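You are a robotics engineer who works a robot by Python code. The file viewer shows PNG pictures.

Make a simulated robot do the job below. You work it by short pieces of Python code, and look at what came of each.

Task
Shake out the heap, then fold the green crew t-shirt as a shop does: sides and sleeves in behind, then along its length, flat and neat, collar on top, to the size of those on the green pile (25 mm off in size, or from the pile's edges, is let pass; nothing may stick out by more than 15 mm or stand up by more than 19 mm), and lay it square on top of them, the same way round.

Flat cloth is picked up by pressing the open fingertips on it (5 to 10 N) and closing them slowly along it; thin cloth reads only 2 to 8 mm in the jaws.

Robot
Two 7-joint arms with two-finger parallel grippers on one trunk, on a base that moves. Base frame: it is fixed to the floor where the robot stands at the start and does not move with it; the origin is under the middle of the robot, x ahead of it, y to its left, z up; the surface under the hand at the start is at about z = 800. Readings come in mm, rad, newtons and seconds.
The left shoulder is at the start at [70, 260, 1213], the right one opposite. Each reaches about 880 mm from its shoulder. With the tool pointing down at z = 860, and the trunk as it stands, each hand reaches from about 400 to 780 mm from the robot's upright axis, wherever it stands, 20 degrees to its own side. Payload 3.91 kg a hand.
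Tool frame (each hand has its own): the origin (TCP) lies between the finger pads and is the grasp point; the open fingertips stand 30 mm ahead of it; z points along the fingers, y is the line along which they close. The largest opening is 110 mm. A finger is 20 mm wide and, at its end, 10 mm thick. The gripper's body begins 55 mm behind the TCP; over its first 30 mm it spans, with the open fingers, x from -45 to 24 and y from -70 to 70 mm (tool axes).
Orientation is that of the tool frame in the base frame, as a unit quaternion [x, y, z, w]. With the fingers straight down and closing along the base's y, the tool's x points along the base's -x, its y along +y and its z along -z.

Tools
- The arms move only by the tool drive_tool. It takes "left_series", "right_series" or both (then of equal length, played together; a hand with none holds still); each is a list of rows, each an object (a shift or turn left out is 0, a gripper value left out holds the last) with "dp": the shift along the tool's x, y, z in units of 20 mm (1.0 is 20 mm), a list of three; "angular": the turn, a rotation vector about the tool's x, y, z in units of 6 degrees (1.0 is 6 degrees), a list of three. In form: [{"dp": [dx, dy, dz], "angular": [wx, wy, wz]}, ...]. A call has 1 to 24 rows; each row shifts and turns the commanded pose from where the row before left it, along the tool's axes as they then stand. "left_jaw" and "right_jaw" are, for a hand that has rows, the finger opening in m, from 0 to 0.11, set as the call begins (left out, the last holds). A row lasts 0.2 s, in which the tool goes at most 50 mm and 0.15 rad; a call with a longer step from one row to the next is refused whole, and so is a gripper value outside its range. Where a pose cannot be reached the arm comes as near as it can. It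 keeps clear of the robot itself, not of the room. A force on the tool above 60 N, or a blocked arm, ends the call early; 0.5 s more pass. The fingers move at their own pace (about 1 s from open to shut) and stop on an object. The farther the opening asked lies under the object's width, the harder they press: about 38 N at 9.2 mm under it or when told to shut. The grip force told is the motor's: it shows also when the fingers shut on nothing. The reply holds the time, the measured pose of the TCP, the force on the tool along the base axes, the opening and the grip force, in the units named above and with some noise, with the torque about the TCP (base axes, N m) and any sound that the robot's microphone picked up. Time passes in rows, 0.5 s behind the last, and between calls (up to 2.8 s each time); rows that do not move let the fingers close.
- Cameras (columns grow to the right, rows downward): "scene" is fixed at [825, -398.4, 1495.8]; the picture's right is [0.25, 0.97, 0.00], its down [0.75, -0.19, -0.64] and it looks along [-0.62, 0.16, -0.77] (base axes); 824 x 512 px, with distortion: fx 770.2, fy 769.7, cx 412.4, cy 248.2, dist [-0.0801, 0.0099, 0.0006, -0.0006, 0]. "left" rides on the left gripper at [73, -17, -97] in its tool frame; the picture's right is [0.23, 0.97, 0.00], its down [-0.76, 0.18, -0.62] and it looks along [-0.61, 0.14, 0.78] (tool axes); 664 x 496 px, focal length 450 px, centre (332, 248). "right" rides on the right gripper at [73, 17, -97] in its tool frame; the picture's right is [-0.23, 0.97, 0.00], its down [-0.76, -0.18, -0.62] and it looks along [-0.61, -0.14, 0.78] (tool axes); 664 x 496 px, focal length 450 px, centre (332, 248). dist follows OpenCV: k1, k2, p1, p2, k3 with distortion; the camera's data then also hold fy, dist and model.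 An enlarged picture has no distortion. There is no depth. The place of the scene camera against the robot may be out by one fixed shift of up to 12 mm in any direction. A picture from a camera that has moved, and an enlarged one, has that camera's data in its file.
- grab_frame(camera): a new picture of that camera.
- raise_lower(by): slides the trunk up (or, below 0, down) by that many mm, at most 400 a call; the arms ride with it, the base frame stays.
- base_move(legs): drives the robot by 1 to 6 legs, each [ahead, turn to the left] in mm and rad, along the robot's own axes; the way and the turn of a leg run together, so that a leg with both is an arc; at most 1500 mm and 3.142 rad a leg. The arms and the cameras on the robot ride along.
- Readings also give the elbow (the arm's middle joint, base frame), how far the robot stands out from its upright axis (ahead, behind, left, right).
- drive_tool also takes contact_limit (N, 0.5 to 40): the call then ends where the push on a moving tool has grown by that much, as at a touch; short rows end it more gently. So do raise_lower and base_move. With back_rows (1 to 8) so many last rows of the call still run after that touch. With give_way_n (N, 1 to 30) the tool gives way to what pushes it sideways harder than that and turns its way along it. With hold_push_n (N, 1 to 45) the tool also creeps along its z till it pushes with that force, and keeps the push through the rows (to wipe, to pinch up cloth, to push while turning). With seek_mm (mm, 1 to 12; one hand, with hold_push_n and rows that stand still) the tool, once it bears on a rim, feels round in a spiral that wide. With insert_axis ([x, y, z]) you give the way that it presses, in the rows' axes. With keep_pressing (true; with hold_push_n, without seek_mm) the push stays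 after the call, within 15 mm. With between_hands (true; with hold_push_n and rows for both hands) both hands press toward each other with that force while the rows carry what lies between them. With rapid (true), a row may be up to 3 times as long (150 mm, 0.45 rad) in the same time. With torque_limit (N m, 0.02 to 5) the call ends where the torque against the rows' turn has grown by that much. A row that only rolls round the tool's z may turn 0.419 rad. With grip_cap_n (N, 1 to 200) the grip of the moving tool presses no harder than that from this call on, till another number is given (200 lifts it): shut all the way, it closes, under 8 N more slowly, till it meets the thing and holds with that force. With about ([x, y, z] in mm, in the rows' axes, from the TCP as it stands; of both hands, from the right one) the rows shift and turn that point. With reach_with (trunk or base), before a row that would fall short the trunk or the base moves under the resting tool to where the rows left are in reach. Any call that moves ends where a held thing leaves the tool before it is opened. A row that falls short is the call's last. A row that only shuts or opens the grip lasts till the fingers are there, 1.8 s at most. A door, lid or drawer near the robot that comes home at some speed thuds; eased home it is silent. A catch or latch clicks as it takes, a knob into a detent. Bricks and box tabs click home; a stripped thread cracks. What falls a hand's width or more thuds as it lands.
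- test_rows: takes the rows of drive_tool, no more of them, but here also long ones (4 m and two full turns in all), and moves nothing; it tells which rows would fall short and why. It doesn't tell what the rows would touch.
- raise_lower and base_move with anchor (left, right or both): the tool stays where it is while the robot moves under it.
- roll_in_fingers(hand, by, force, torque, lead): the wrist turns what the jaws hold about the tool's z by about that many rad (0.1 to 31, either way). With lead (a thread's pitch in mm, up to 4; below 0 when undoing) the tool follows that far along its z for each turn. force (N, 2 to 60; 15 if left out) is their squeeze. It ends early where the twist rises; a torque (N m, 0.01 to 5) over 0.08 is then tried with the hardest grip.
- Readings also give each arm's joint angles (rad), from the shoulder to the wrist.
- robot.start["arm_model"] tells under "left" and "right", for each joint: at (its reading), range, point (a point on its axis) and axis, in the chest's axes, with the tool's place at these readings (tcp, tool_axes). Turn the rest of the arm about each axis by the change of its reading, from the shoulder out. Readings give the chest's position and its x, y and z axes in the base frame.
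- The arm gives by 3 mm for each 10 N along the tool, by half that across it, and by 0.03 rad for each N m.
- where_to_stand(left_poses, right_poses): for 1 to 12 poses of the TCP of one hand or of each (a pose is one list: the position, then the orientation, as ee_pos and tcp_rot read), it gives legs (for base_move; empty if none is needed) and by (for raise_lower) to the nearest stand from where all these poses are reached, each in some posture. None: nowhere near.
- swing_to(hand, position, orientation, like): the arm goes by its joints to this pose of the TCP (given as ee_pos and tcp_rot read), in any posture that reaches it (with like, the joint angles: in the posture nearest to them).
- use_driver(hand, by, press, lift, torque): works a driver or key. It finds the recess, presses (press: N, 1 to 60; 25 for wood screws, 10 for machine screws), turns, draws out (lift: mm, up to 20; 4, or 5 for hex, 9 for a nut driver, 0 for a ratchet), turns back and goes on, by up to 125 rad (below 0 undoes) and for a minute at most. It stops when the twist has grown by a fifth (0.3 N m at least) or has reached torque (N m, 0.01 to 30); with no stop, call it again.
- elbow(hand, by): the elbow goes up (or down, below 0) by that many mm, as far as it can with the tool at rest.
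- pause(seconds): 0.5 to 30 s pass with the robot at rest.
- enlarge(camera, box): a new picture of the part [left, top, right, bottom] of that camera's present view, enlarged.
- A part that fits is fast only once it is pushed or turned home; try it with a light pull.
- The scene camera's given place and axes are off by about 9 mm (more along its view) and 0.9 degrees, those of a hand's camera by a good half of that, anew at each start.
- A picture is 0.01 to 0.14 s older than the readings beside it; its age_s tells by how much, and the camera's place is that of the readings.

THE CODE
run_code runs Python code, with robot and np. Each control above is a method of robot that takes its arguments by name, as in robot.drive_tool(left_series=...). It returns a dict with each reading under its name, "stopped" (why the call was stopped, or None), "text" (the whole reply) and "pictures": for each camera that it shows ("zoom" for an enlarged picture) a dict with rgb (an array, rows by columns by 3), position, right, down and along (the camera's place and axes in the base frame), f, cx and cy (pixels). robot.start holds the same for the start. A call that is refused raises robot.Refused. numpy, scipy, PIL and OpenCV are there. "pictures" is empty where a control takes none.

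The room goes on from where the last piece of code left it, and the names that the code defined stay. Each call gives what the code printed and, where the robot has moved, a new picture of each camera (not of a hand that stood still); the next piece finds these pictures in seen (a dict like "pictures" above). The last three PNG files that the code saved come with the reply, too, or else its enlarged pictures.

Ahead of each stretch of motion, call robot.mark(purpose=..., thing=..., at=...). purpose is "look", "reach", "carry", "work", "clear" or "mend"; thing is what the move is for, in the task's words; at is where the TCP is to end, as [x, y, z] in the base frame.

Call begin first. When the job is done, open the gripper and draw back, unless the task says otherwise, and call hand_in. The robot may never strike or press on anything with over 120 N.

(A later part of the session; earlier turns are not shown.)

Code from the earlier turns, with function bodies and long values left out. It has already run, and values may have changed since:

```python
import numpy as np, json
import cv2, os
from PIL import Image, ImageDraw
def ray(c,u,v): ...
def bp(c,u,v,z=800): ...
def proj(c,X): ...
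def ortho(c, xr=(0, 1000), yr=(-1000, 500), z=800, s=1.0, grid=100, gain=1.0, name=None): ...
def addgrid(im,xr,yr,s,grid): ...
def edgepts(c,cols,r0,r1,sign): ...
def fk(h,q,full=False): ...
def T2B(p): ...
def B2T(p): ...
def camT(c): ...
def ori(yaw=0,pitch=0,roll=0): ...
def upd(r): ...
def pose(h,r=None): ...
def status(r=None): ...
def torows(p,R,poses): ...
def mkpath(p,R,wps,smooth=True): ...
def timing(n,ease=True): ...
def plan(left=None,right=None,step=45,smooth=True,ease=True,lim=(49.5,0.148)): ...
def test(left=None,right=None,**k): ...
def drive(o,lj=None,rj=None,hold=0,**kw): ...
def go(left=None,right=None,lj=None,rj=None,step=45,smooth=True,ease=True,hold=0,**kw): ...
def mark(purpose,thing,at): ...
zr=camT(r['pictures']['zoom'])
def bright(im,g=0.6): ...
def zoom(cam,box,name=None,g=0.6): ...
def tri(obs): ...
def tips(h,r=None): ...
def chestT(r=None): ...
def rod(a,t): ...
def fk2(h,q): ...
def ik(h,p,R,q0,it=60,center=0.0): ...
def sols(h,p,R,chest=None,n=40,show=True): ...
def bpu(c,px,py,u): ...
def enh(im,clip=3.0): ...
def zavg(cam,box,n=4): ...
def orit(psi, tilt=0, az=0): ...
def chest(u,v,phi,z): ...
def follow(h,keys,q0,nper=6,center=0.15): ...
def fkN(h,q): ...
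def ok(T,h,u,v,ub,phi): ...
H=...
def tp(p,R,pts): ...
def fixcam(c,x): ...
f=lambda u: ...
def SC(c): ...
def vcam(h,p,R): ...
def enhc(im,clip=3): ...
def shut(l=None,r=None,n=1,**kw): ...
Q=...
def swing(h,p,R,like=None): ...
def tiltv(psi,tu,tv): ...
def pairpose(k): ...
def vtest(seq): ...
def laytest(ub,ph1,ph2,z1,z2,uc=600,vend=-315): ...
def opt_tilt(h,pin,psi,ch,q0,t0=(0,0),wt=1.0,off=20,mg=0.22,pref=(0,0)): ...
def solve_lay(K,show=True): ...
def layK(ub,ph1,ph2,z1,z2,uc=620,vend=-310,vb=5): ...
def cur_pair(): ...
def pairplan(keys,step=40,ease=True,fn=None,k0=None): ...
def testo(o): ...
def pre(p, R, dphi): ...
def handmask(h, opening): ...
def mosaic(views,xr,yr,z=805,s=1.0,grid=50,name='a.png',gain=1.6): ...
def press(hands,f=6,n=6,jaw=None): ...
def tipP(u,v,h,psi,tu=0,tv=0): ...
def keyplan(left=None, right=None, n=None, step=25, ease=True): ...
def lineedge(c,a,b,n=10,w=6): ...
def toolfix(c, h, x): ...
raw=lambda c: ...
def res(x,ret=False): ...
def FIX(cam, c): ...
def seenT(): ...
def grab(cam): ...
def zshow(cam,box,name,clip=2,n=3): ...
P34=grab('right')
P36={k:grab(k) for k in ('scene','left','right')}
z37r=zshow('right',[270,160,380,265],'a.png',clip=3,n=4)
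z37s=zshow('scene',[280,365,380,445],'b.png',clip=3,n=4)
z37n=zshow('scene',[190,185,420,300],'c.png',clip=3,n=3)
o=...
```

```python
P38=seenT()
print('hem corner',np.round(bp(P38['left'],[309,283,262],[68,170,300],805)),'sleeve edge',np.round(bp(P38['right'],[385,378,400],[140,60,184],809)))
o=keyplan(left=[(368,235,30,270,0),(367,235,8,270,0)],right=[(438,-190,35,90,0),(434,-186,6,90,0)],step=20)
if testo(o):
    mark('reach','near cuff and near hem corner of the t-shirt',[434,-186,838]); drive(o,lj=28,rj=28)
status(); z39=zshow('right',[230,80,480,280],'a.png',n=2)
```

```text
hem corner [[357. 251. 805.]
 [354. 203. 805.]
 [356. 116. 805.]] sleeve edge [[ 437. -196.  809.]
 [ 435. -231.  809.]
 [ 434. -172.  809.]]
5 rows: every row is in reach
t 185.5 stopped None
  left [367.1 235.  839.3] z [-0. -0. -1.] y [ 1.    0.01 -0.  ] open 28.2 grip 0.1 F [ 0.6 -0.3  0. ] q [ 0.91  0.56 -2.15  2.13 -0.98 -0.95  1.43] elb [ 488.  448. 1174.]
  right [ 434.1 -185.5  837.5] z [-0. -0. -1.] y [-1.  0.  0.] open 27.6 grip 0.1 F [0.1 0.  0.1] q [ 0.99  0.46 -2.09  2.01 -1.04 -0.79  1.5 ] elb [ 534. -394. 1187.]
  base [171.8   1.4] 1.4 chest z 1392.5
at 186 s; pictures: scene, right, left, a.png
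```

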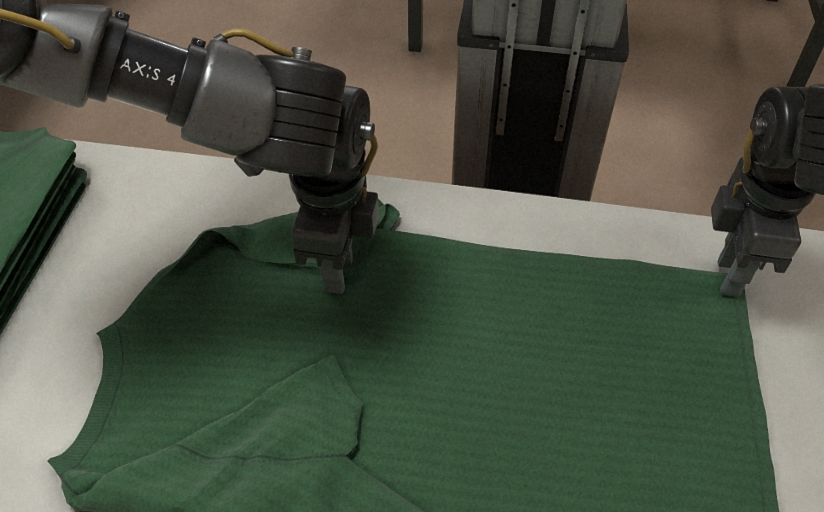

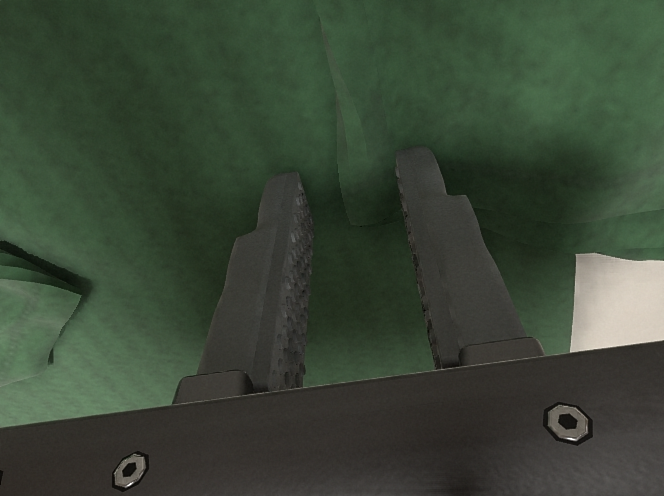

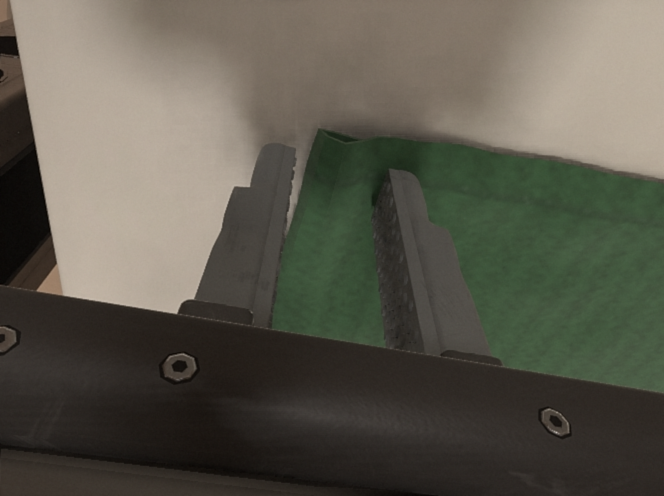

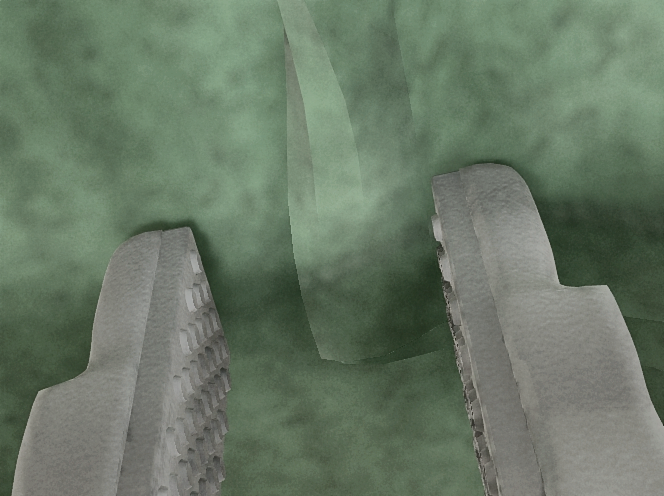

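```python
press(['left','right'],f=3,n=6); print(pose('left')[0],pose('right')[0])
r=press(['left','right'],f=3,n=6,jaw=0); status()
mark('work','fold the near side and sleeve in behind',[690,-255,850])
o=keyplan(left=[(373,235,16,270,0),(382,235,32,270,0)],right=[(436,-188,20,90,0),(442,-194,42,90,0)],step=14)
if r['left_opening']>0.8 and r['right_opening']>0.8: drive(o)
z40=zshow('scene',[180,170,440,330],'a.png',n=2); status()
```

```text
[366.83825373 235.0928021  834.5       ] [ 433.65676015 -185.46445584  834.8       ]
t 189.6 stopped None
  left [367.  235.3 832.7] z [ 0. -0. -1.] y [1.   0.01 0.  ] open 2.2 grip 37.4 F [ 0.3 -0.4  3.5] q [ 0.9   0.56 -2.15  2.11 -0.95 -0.95  1.38] elb [ 483.  451. 1171.]
  right [ 433.5 -185.9  835.2] z [-0. -0. -1.] y [-1.    0.01  0.  ] open 2.4 grip 38.0 F [-0.4  0.1  1.7] q [ 0.98  0.47 -2.09  2.   -1.03 -0.79  1.48] elb [ 533. -396. 1185.]
  base [171.8   1.4] 1.4 chest z 1392.4
t 190.6 stopped None
  left [381.9 234.5 863.7] z [ 0. -0. -1.] y [ 1. -0.  0.] open 2.2 grip 37.9 F [ 0.3 -0.6 -0.4] q [ 0.98  0.54 -2.14  2.2  -1.09 -0.91  1.55] elb [ 505.  443. 1191.]
  right [ 443.  -194.1  873.6] z [-0.  0. -1.] y [-1. -0.  0.] open 2.4 grip 38.4 F [-0.   0.3 -0.1] q [ 1.06  0.49 -2.07  2.12 -1.14 -0.75  1.6 ] elb [ 547. -402. 1211.]
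  base [171.8   1.4] 1.4 chest z 1392.4
at 191 s; pictures: scene, right, left, a.png
```

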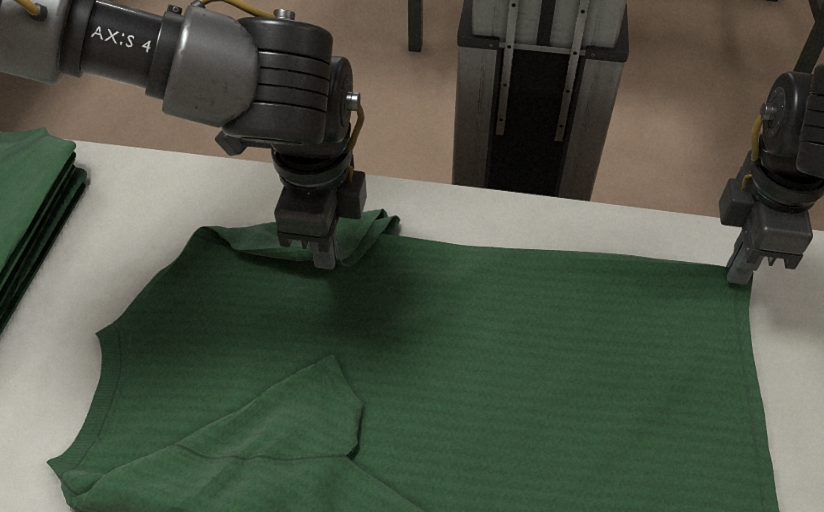

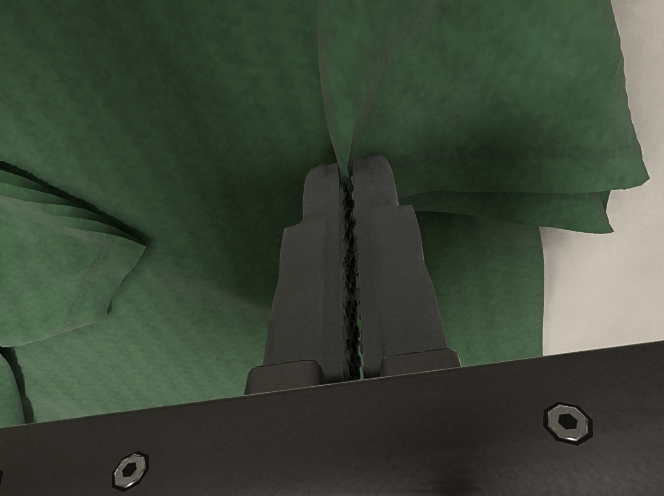

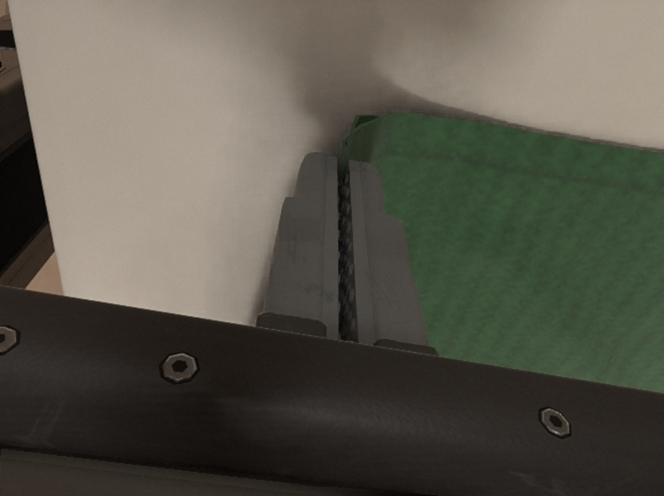

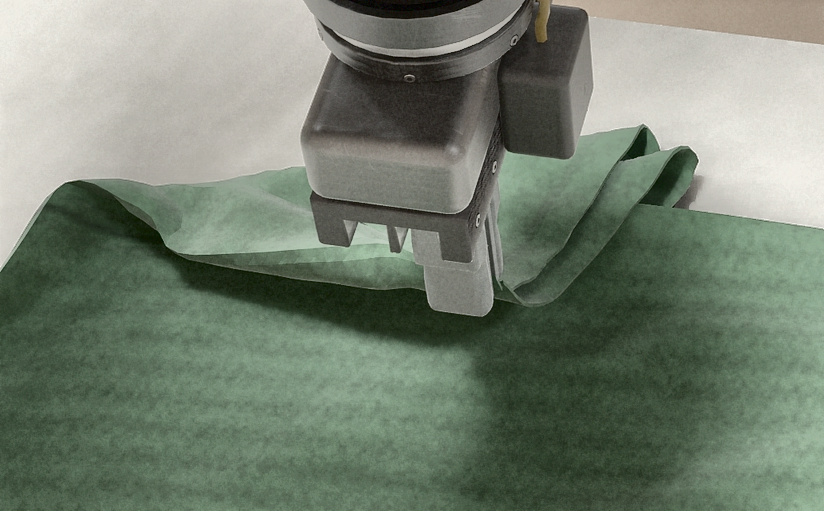

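```python
o=keyplan(left=[(420,234,72,270,-3),(470,234,92,270,-8),(520,234,76,270,-16),(555,234,40,270,-22)],
          right=[(465,-215,110,90,-3),(520,-232,160,90,-8),(590,-242,125,90,-16),(645,-248,60,90,-22)],step=28)
if testo(o): drive(o)
status(); P41={k:grab(k) for k in ('scene','left','right')}
_=mosaic([(P41['scene'],None,0),(P41['right'],'right',3),(P41['left'],'left',3)],(380,820),(-460,320),z=808,s=1.3,name='a.png')
```

```text
13 rows: every row is in reach
t 194.0 stopped None
  left [565.9 233.6 869. ] z [-0.38  0.01 -0.93] y [ 0.93 -0.   -0.38] open 2.2 grip 38.3 F [ 0.7 -0.   0.4] q [ 1.22  0.4  -2.01  1.46 -1.16  0.07  1.04] elb [ 568.  394. 1255.]
  right [ 656.1 -247.5  890.4] z [-0.37  0.   -0.93] y [-0.93 -0.    0.37] open 2.4 grip 37.7 F [-0.5 -0.2 -0.3] q [ 1.3   0.37 -2.06  1.16 -1.18  0.27  0.84] elb [ 596. -358. 1280.]
  base [171.8   1.4] 1.4 chest z 1391.8
at 195 s; pictures: scene, right, left, a.png
```

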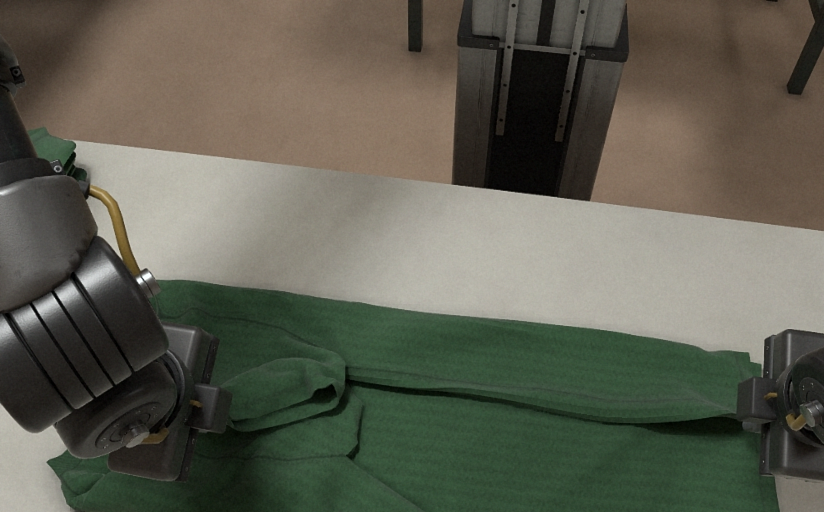

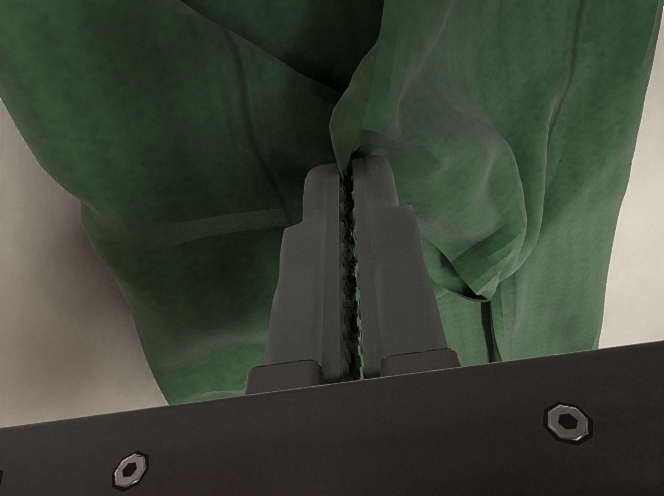

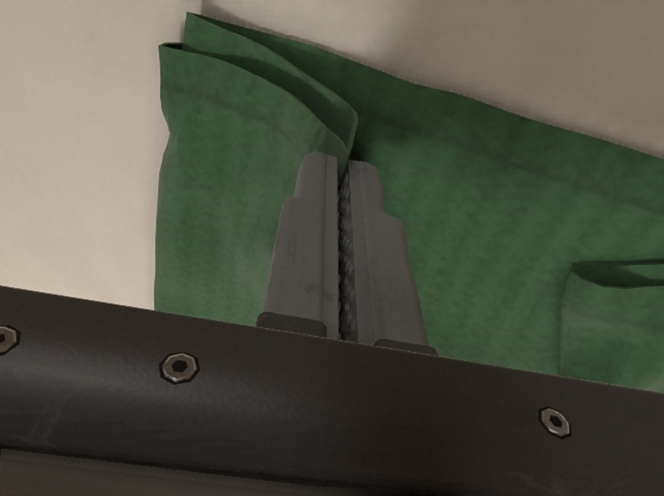

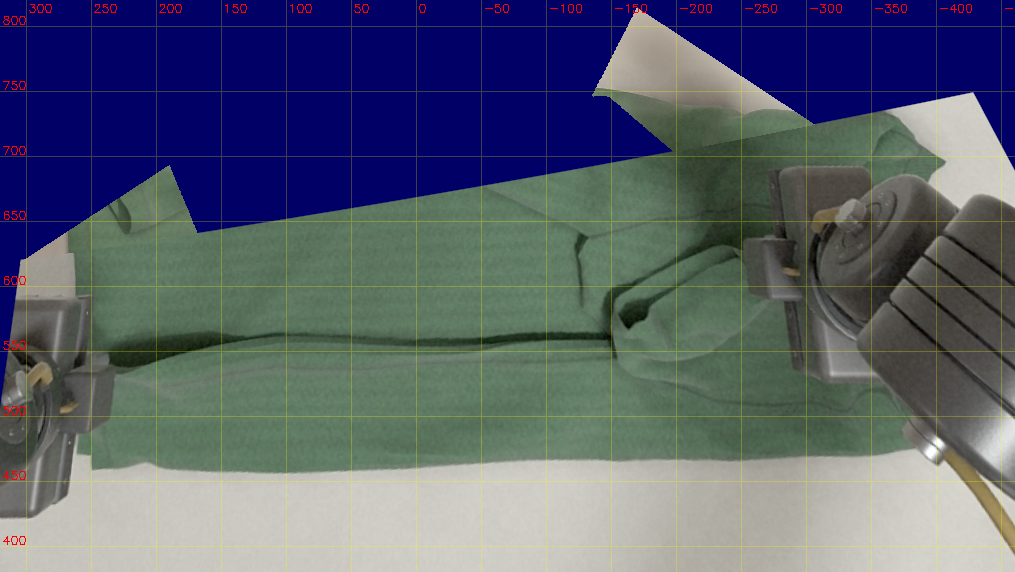

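```python
o=keyplan(left=[(572,234,26,270,-25),(584,234,11,270,-27)],right=[(664,-250,42,90,-25),(676,-252,22,90,-27)],step=14)
if testo(o): drive(o)
status(); P42={k:grab(k) for k in ('scene','left','right')}
_=mosaic([(P42['scene'],None,0),(P42['right'],'right',3),(P42['left'],'left',3)],(380,820),(-460,320),z=808,s=1.3,name='a.png')
```

```text
5 rows: every row is in reach
t 196.0 stopped None
  left [597.4 233.4 840.1] z [-0.45 -0.01 -0.89] y [ 0.89 -0.   -0.45] open 2.2 grip 37.8 F [0.1 0.4 0.4] q [ 1.18  0.27 -2.07  1.09 -1.17  0.28  0.84] elb [ 573.  346. 1235.]
  right [ 689.2 -251.9  850.5] z [-0.46 -0.   -0.89] y [-0.89  0.01  0.46] open 2.4 grip 38.0 F [-0.4 -0.6 -0.4] q [ 1.17  0.03 -2.51  0.44 -1.13  0.86  0.6 ] elb [ 586. -241. 1220.]
  base [171.8   1.4] 1.4 chest z 1391.8
at 196 s; pictures: scene, right, left, a.png
```

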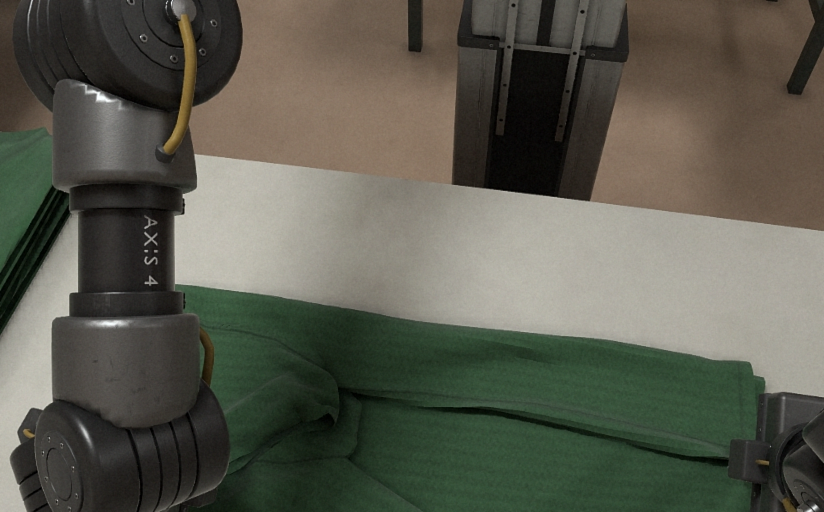

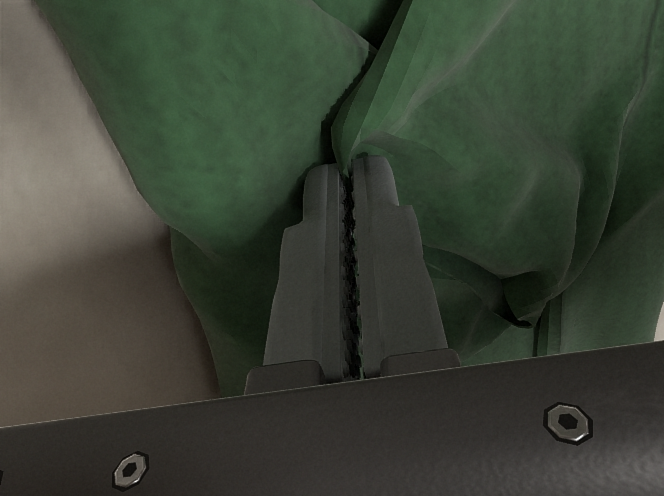

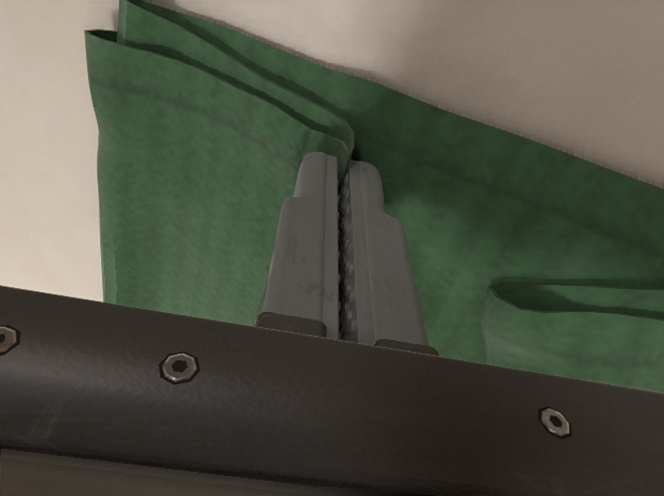

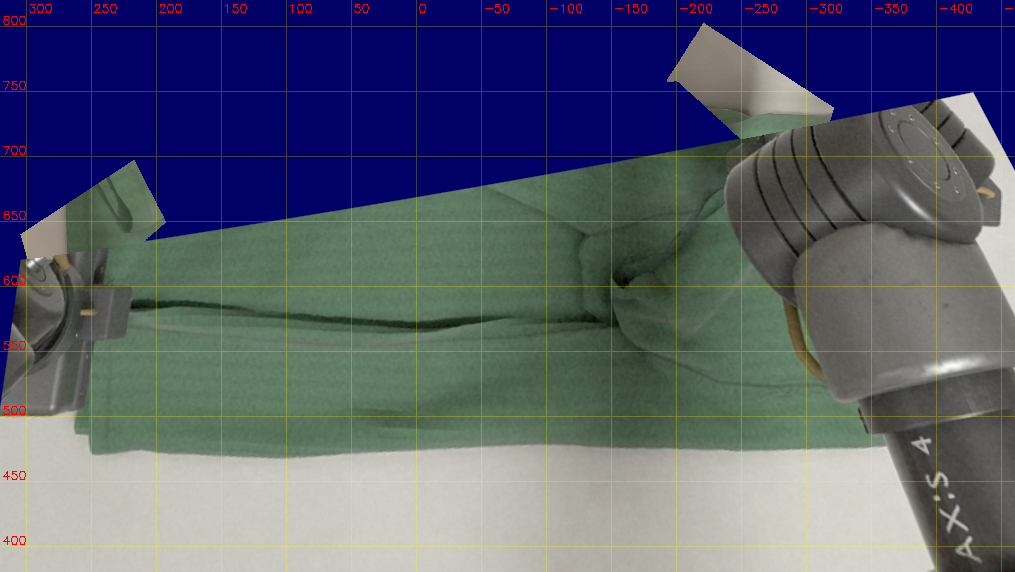

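```python
mark('clear','near side of the t-shirt',[620,-320,1020])
shut(l=20,r=20)
o=keyplan(left=[(598,234,38,270,-24),(630,250,110,270,-8),(660,270,190,270,0)],right=[(690,-252,48,90,-24),(665,-290,120,90,-8),(620,-340,200,90,0)],step=40)
if testo(o): drive(o,lj=40,rj=80)
status(); P43={k:grab(k) for k in ('scene','left','right')}
_=mosaic([(P43['scene'],None,0),(P43['right'],'right',80),(P43['left'],'left',40)],(400,820),(-460,320),z=810,s=1.3,name='a.png')
z43=zshow('scene',[60,270,420,512],'b.png')
```

```text
7 rows: every row is in reach
t 199.3 stopped None
  left [ 659.3  269.7 1022.1] z [-0.  0. -1.] y [ 1.  0. -0.] open 40.0 grip 0.0 F [ 0.3 -0.1  0.5] q [ 1.54  0.61 -1.92  1.8  -1.22 -0.11  1.17] elb [ 560.  463. 1372.]
  right [ 619.4 -340.5 1031.4] z [ 0.    0.01 -1.  ] y [-1.    0.01 -0.  ] open 80.2 grip 0.1 F [-0.2 -0.3 -0.3] q [ 1.53  0.92 -1.9   1.99 -1.25 -0.16  1.08] elb [ 506. -532. 1374.]
  base [171.7   1.3] 1.4 chest z 1393.2
at 199 s; pictures: scene, right, left, a.png, b.png
```

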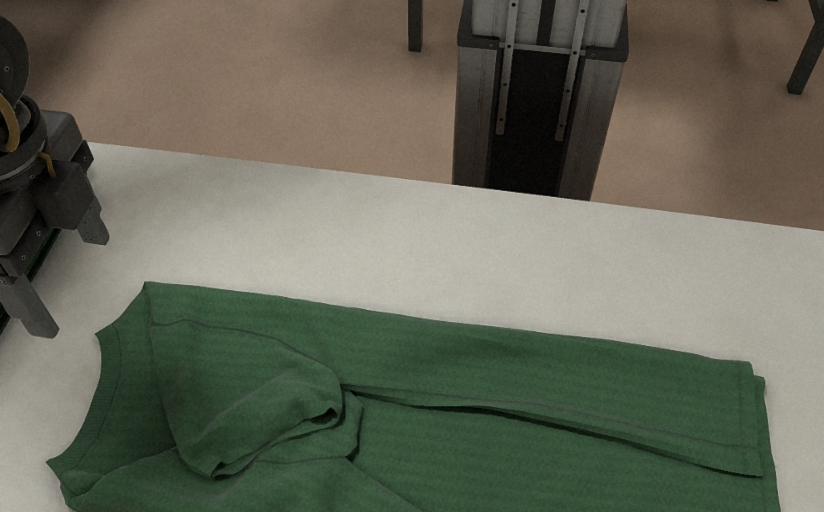

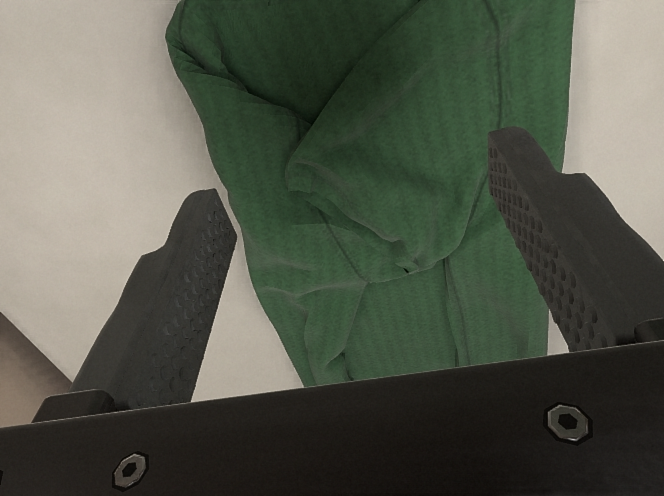

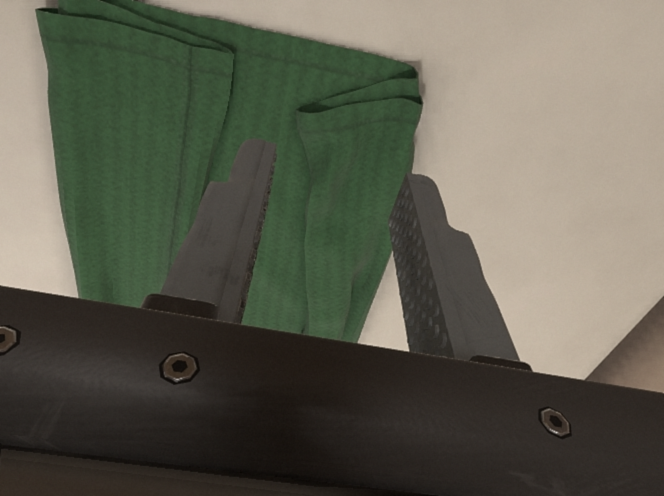

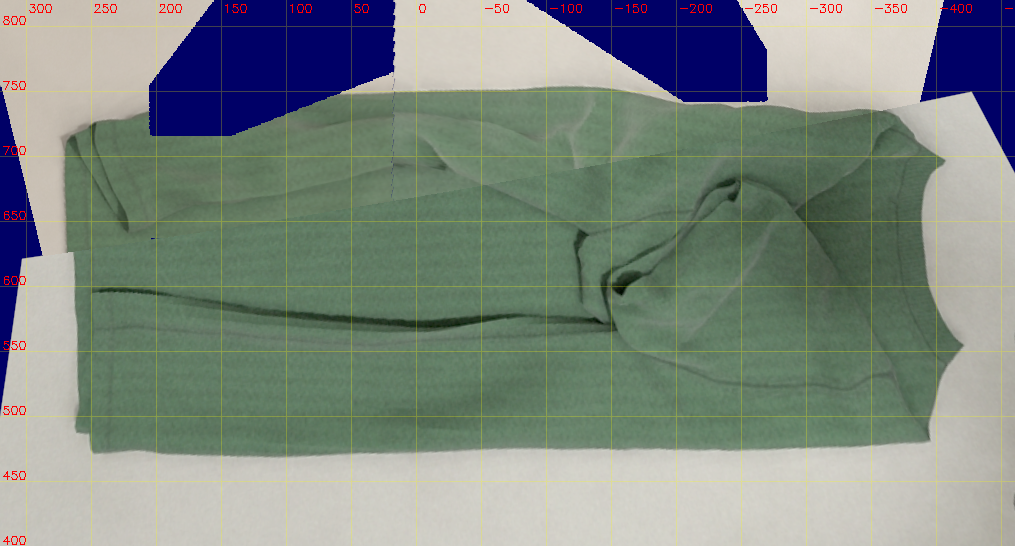

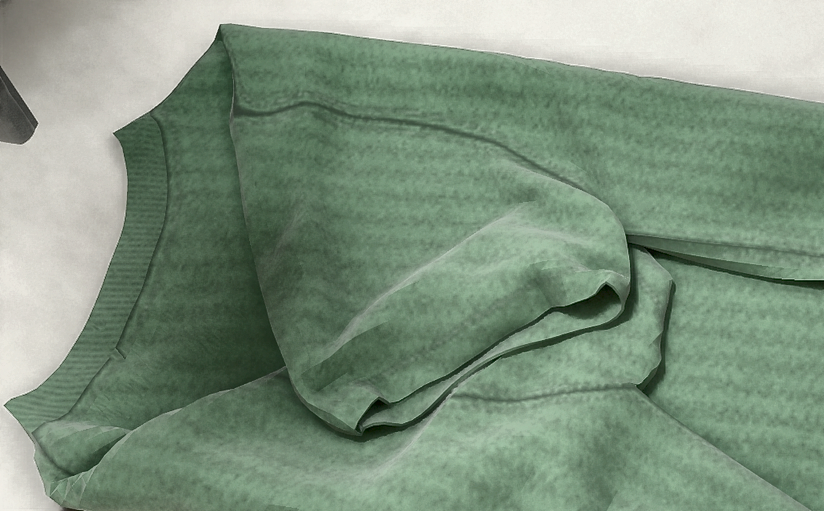

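```python
import matplotlib; matplotlib.use('Agg'); import matplotlib.pyplot as plt
def hp(im):
    g=np.log(im[...,1].astype(np.float32)+4); return cv2.GaussianBlur(g,(0,0),0.9)-cv2.GaussianBlur(g,(0,0),4.0)
def sweep(c1,c2,xr,yr,zs,win=6,offs=(-3,-2,-1,0,1,2,3),s=1.0):
    mid=np.array([np.mean(xr),np.mean(yr),np.mean(zs)]); e=lambda c:(mid-c['position'])[:2]/(c['position'][2]-mid[2])
    d=e(c1)-e(c2); n=np.array([-d[1],d[0],0])/np.linalg.norm(d)
    G=lambda x:cv2.GaussianBlur(x,(0,0),win*s); best=None
    A=[np.clip(hp(ortho(c1,xr,yr,z,s,grid=0)),-.06,.06) for z in zs]; AA=[G(a*a) for a in A]
    for o in offs:
        c=dict(c2); c['position']=c2['position']+n*o; N=[]
        for a,aa,z in zip(A,AA,zs):
            b=np.clip(hp(ortho(c,xr,yr,z,s,grid=0)),-.06,.06); N.append(G(a*b)/np.sqrt(aa*G(b*b)+1e-12))
        N=np.array(N); sc=np.mean(N.max(0))
        if best is None or sc>best[0]: best=(sc,o,N)
    N=best[2]; print('offset',best[1],'score',round(float(best[0]),2),'parallax',round(float(np.linalg.norm(d)),2)); return np.array(zs,float)[N.argmax(0)],N.max(0)
def showH(H,Q,c,xr,yr,z,name,vmin,vmax,th=0.45):
    fig,ax=plt.subplots(1,2,figsize=(13,5.6)); ex=[yr[1],yr[0],xr[0],xr[1]]
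    ax[0].imshow(bright(ortho(c,xr,yr,z,1.5,grid=0)),extent=ex); m=ax[1].imshow(np.where(Q>th,H,np.nan),extent=ex,vmin=vmin,vmax=vmax,cmap='turbo'); plt.colorbar(m); plt.tight_layout(); plt.savefig(name,dpi=85); plt.close()
zr=FIX('right',zavg('right',[140,0,600,340],3)); xr,yr=(450,770),(-430,-90)
H,Q=sweep(z43,zr,xr,yr,np.arange(798,860,1.5)); showH(H,Q,zr,xr,yr,815,'a.png',800,850)
```

```text
Traceback (most recent call last):
  File "code90", line 2, in <module>
    import matplotlib; matplotlib.use('Agg'); import matplotlib.pyplot as plt
    ^^^^^^^^^^^^^^^^^
ModuleNotFoundError: No module named 'matplotlib'
at 199 s; pictures: none, as the robot has not moved
```

```python
def hp(im):
    g=np.log(im[...,1].astype(np.float32)+4); return cv2.GaussianBlur(g,(0,0),0.9)-cv2.GaussianBlur(g,(0,0),4.0)
def sweep(c1,c2,xr,yr,zs,win=6,offs=(-3,-2,-1,0,1,2,3),s=1.0):
    mid=np.array([np.mean(xr),np.mean(yr),np.mean(zs)]); e=lambda c:(mid-c['position'])[:2]/(c['position'][2]-mid[2])
    d=e(c1)-e(c2); n=np.array([-d[1],d[0],0])/np.linalg.norm(d)
    G=lambda x:cv2.GaussianBlur(x,(0,0),win*s); best=None
    A=[np.clip(hp(ortho(c1,xr,yr,z,s,grid=0)),-.06,.06) for z in zs]; AA=[G(a*a) for a in A]
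    for o in offs:
        c=dict(c2); c['position']=c2['position']+n*o; N=[]
        for a,aa,z in zip(A,AA,zs):
            b=np.clip(hp(ortho(c,xr,yr,z,s,grid=0)),-.06,.06); N.append(G(a*b)/np.sqrt(aa*G(b*b)+1e-12))
        N=np.array(N); sc=np.mean(N.max(0))
        if best is None or sc>best[0]: best=(sc,o,N)
    N=best[2]; print('offset',best[1],'score',round(float(best[0]),2),'parallax',round(float(np.linalg.norm(d)),2)); return np.array(zs,float)[N.argmax(0)],N.max(0)
def showH(H,Q,c,xr,yr,z,name,vmin,vmax,th=0.45,s=1.6,lab=30):
    a=ortho(c,xr,yr,z,s,grid=50,gain=1.6); col=cv2.applyColorMap((np.clip((H-vmin)/(vmax-vmin),0,1)*255).astype(np.uint8),cv2.COLORMAP_TURBO)[...,::-1].copy(); col[Q<th]=128
    col=cv2.resize(col,a.shape[1::-1],interpolation=cv2.INTER_NEAREST)
    for i in range(lab//2,H.shape[0],lab):
        for j in range(lab//2,H.shape[1],lab):
            w=H[i-5:i+6,j-5:j+6][Q[i-5:i+6,j-5:j+6]>th]
            if w.size>30: cv2.putText(col,'%d'%(np.median(w)-801),(int(j*s)-8,int(i*s)+4),0,0.42,(255,255,255),1)
    Image.fromarray(np.hstack([a,col])).save(name)
zr=FIX('right',zavg('right',[140,0,600,340],3)); xr,yr=(450,770),(-430,-90)
H,Q=sweep(z43,zr,xr,yr,np.arange(798,860,1.5)); showH(H,Q,zr,xr,yr,815,'a.png',800,850)
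```

```text
offset 2 score 0.45 parallax 1.01
at 199 s; pictures: a.png
```

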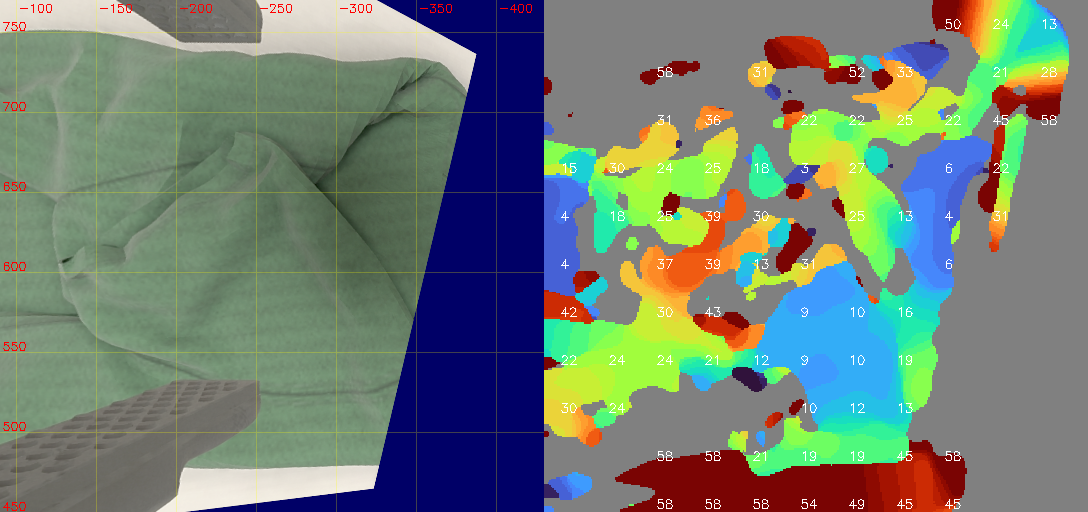

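```python
o=keyplan(right=[(560,-290,90,70,0),(535,-245,18,50,0),(575,-200,14,50,0),(615,-155,14,50,0),(648,-118,13,50,0),(655,-110,45,55,0),(610,-150,160,75,0)],step=28)
if testo(o):
    mark('work','smooth the near sleeve flat',[648,-118,845]); drive(o,rj=22)
status(); z44=zshow('scene',[60,270,420,512],'b.png')
```

```text
22 rows: every row is in reach
t 204.2 stopped None
  left [ 659.2  269.7 1022.1] z [-0.  0. -1.] y [ 1.  0. -0.] open 40.0 grip 0.1 F [ 0.2 -0.2  0.2] q [ 1.54  0.61 -1.92  1.8  -1.22 -0.11  1.17] elb [ 560.  463. 1372.]
  right [ 609.5 -150.2  991.2] z [-0.  0. -1.] y [-0.97  0.26  0.  ] open 21.8 grip 0.1 F [ 0.1 -0.   0.3] q [ 1.47  0.4  -1.95  1.93 -1.2  -0.23  1.79] elb [ 607. -367. 1345.]
  base [171.8   1.4] 1.4 chest z 1392.6
at 204 s; pictures: scene, right, b.png
```

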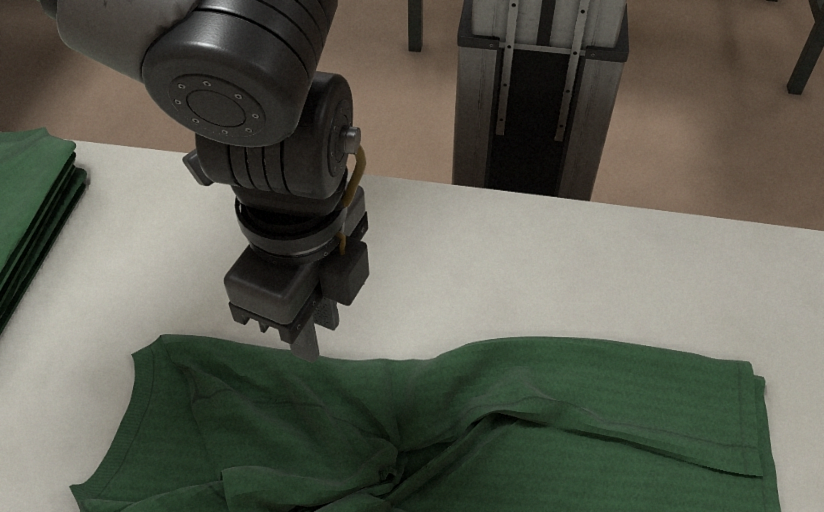

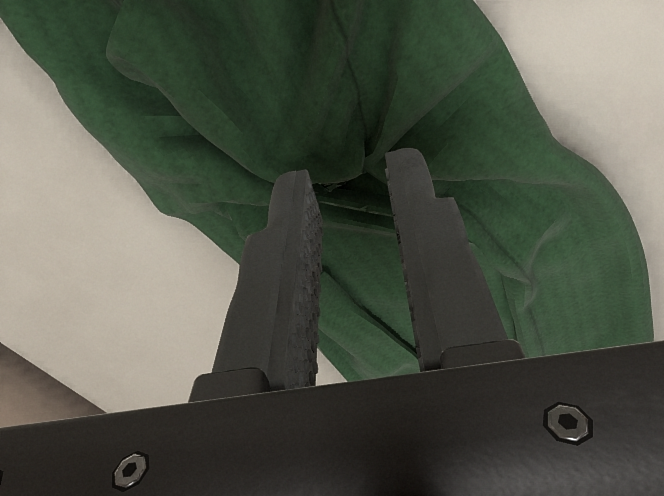

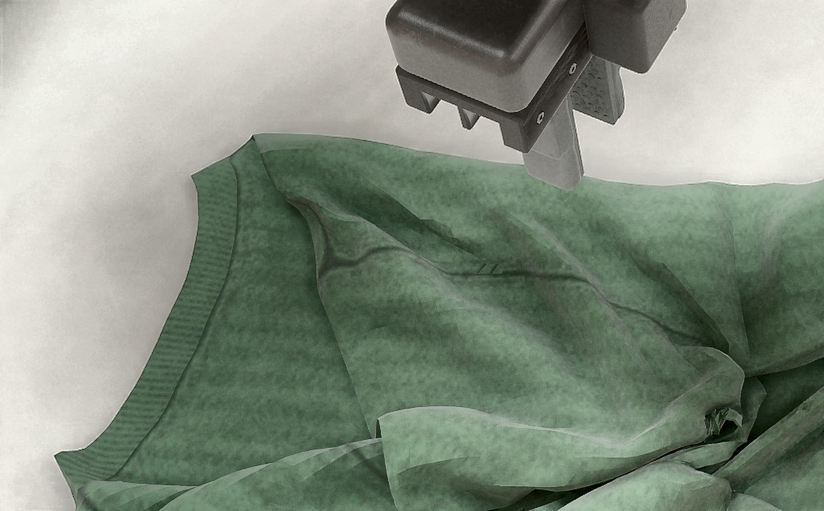

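```python
P45={k:grab(k) for k in ('scene','left','right')}
_=mosaic([(P45['right'],'right',22),(P45['scene'],None,0),(P45['left'],'left',40)],(400,860),(-460,320),z=812,s=1.3,name='a.png')
z45=zshow('scene',[280,320,620,512],'b.png'); Image.fromarray(enhc(P45['right']['rgb'],2)).save('c.png')
```

```text
at 204 s; pictures: a.png, b.png, c.png
```

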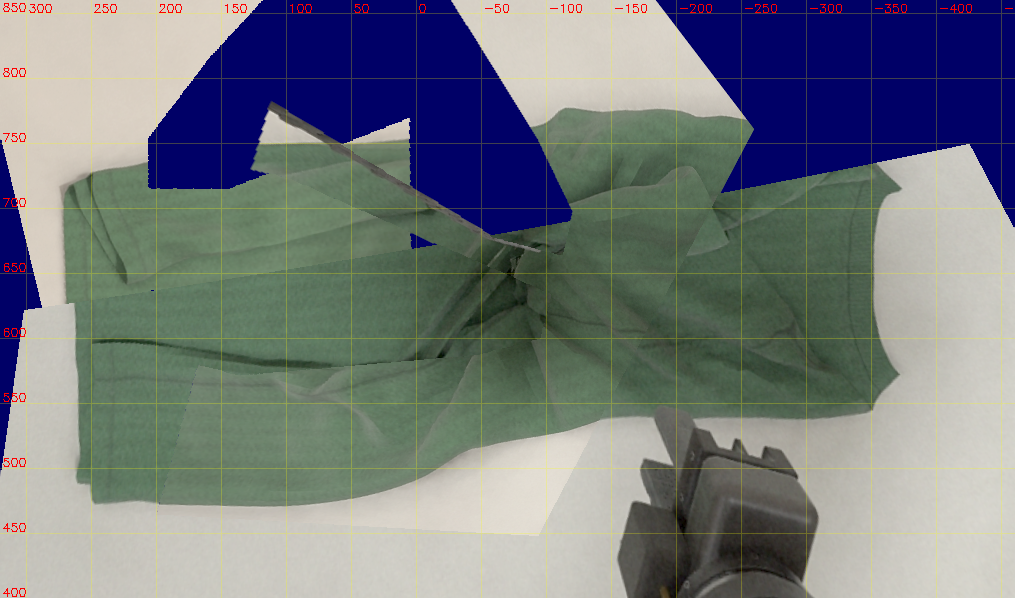

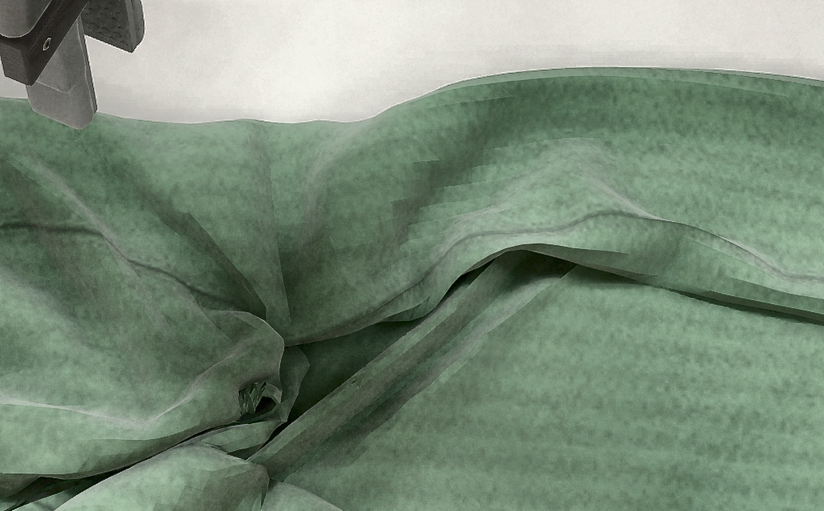

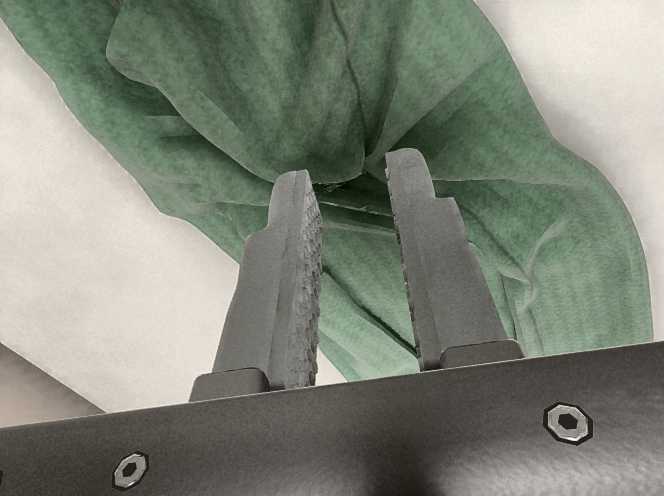

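```python
z45r=zshow('right',[40,0,260,170],'c.png',clip=3,n=3)
mark('mend','near sleeve and the buckled upper half',[722,-212,860])
o=keyplan(right=[(680,-200,120,85,0),(718,-222,85,95,0)],step=30)
if testo(o): drive(o,rj=34)
status(); z46r=zshow('right',[220,60,480,270],'a.png',clip=3,n=3); P46=grab('right')
```

```text
6 rows: every row is in reach
t 206.0 stopped None
  left [ 659.2  269.4 1022.4] z [-0.  0. -1.] y [ 1.  0. -0.] open 40.0 grip 0.1 F [-0.1 -0.6 -0.1] q [ 1.54  0.61 -1.92  1.81 -1.23 -0.11  1.17] elb [ 560.  463. 1372.]
  right [ 718.  -222.7  917.2] z [-0.01 -0.   -1.  ] y [-1.   -0.09  0.01] open 33.8 grip 0.0 F [-0.1  0.2  0. ] q [ 1.4   0.41 -2.09  1.38 -0.98 -0.05  0.93] elb [ 600. -374. 1317.]
  base [171.8   1.4] 1.4 chest z 1391.7
at 206 s; pictures: scene, right, c.png, a.png
```

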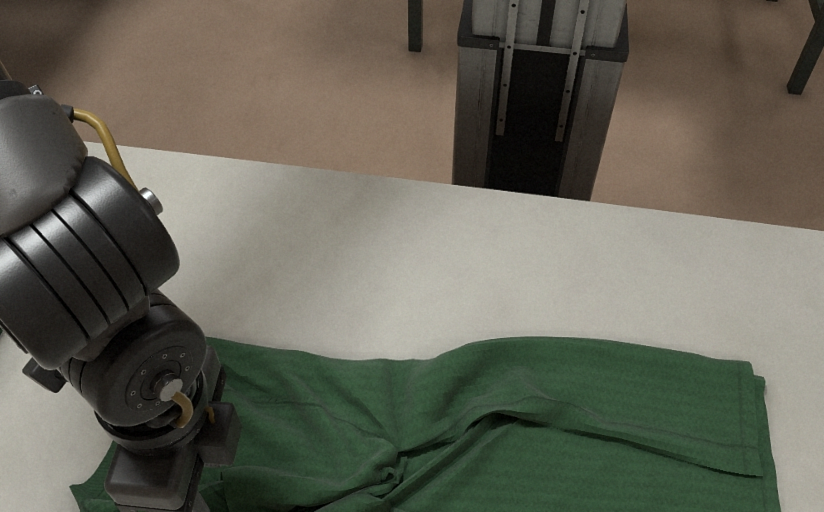

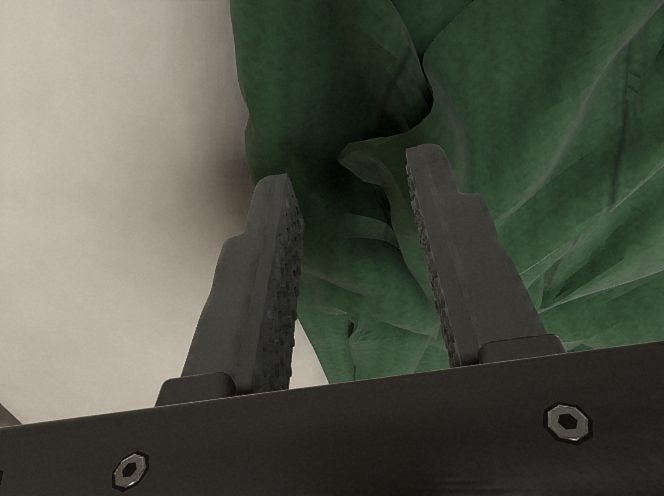

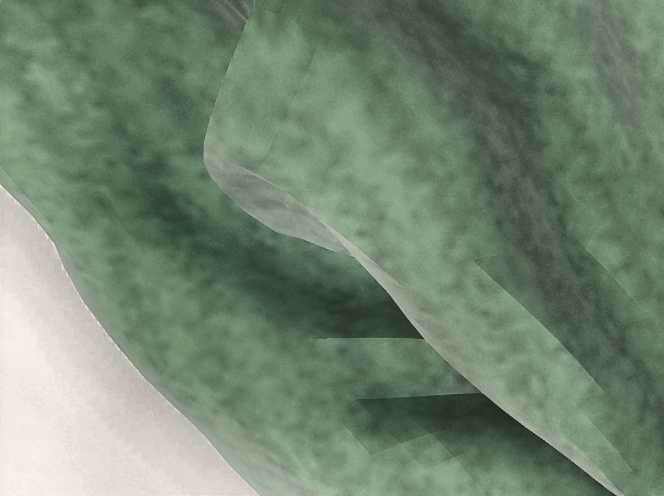

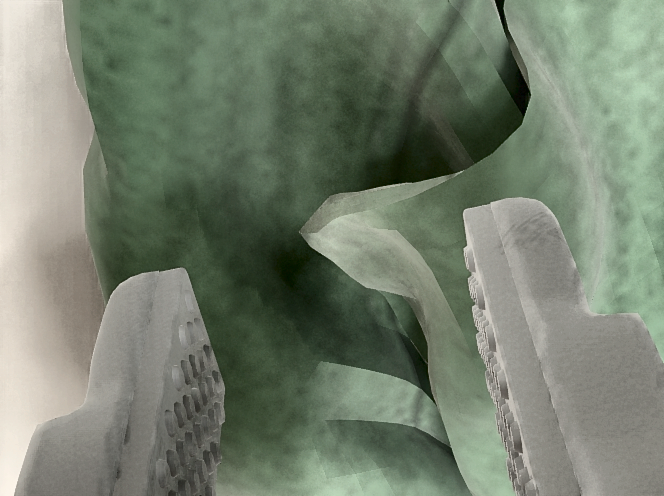

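```python
print('corner',tri([(z45r,205,157),(z46r,303,234)]),'c2',tri([(z45r,340,251),(z46r,413,297)]),'flap',tri([(z45r,315,340),(z46r,325,362)]),tri([(z45r,358,400),(z46r,327,419)]))
print('top line',tri([(z45r,252,5),(z46r,462,172)]))
xr,yr=(660,780),(-280,-150); H,Q=sweep(z45r,z46r,xr,yr,np.arange(800,875,1.5),win=4,s=1.0); showH(H,Q,z46r,xr,yr,835,'a.png',800,870,s=4,lab=14)
```

```text
corner (array([ 721.7, -210. ,  835.6]), [4.4, 4.4]) c2 (array([ 706.7, -189.7,  836. ]), [1.2, 1.2]) flap (array([ 724.2, -177.8,  835.2]), [0.2, 0.2]) (array([ 725.3, -164.1,  835.3]), [0.0, 0.0])
top line (array([ 693.3, -222.9,  844. ]), [5.6, 5.6])
offset 3 score 0.53 parallax 0.7
at 206 s; pictures: a.png
```

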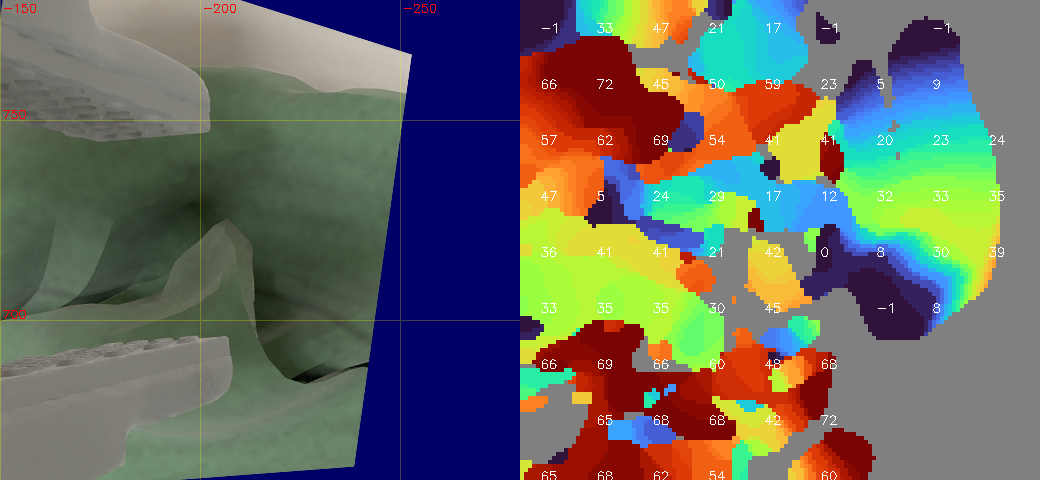

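```python
o=keyplan(right=[(714,-208,50,95,0),(713,-205,27,95,0)],step=18); drive(o)
Image.fromarray(enhc(grab('right')['rgb'],2)).save('a.png')
r=shut(r=0,n=4); print(r['right_opening'],r['right_finger_force'])
o=keyplan(right=[(700,-208,55,95,0),(675,-214,85,95,0)],step=20)
if r['right_opening']>0.8: drive(o)
status()
```

```text
3.2 7.7
t 214.1 stopped None
  left [ 659.2  269.4 1022.2] z [-0.  0. -1.] y [ 1.  0. -0.] open 40.0 grip 0.0 F [-0.  -0.2 -0.1] q [ 1.54  0.61 -1.92  1.8  -1.22 -0.11  1.17] elb [ 560.  463. 1372.]
  right [ 674.9 -213.8  917.1] z [ 0. -0. -1.] y [-1.   -0.08 -0.  ] open 3.2 grip 7.2 F [0.2 0.2 0.1] q [ 1.39  0.46 -2.07  1.57 -0.99 -0.16  1.04] elb [ 594. -390. 1314.]
  base [171.8   1.4] 1.4 chest z 1392.5
at 214 s; pictures: scene, right, a.png
```

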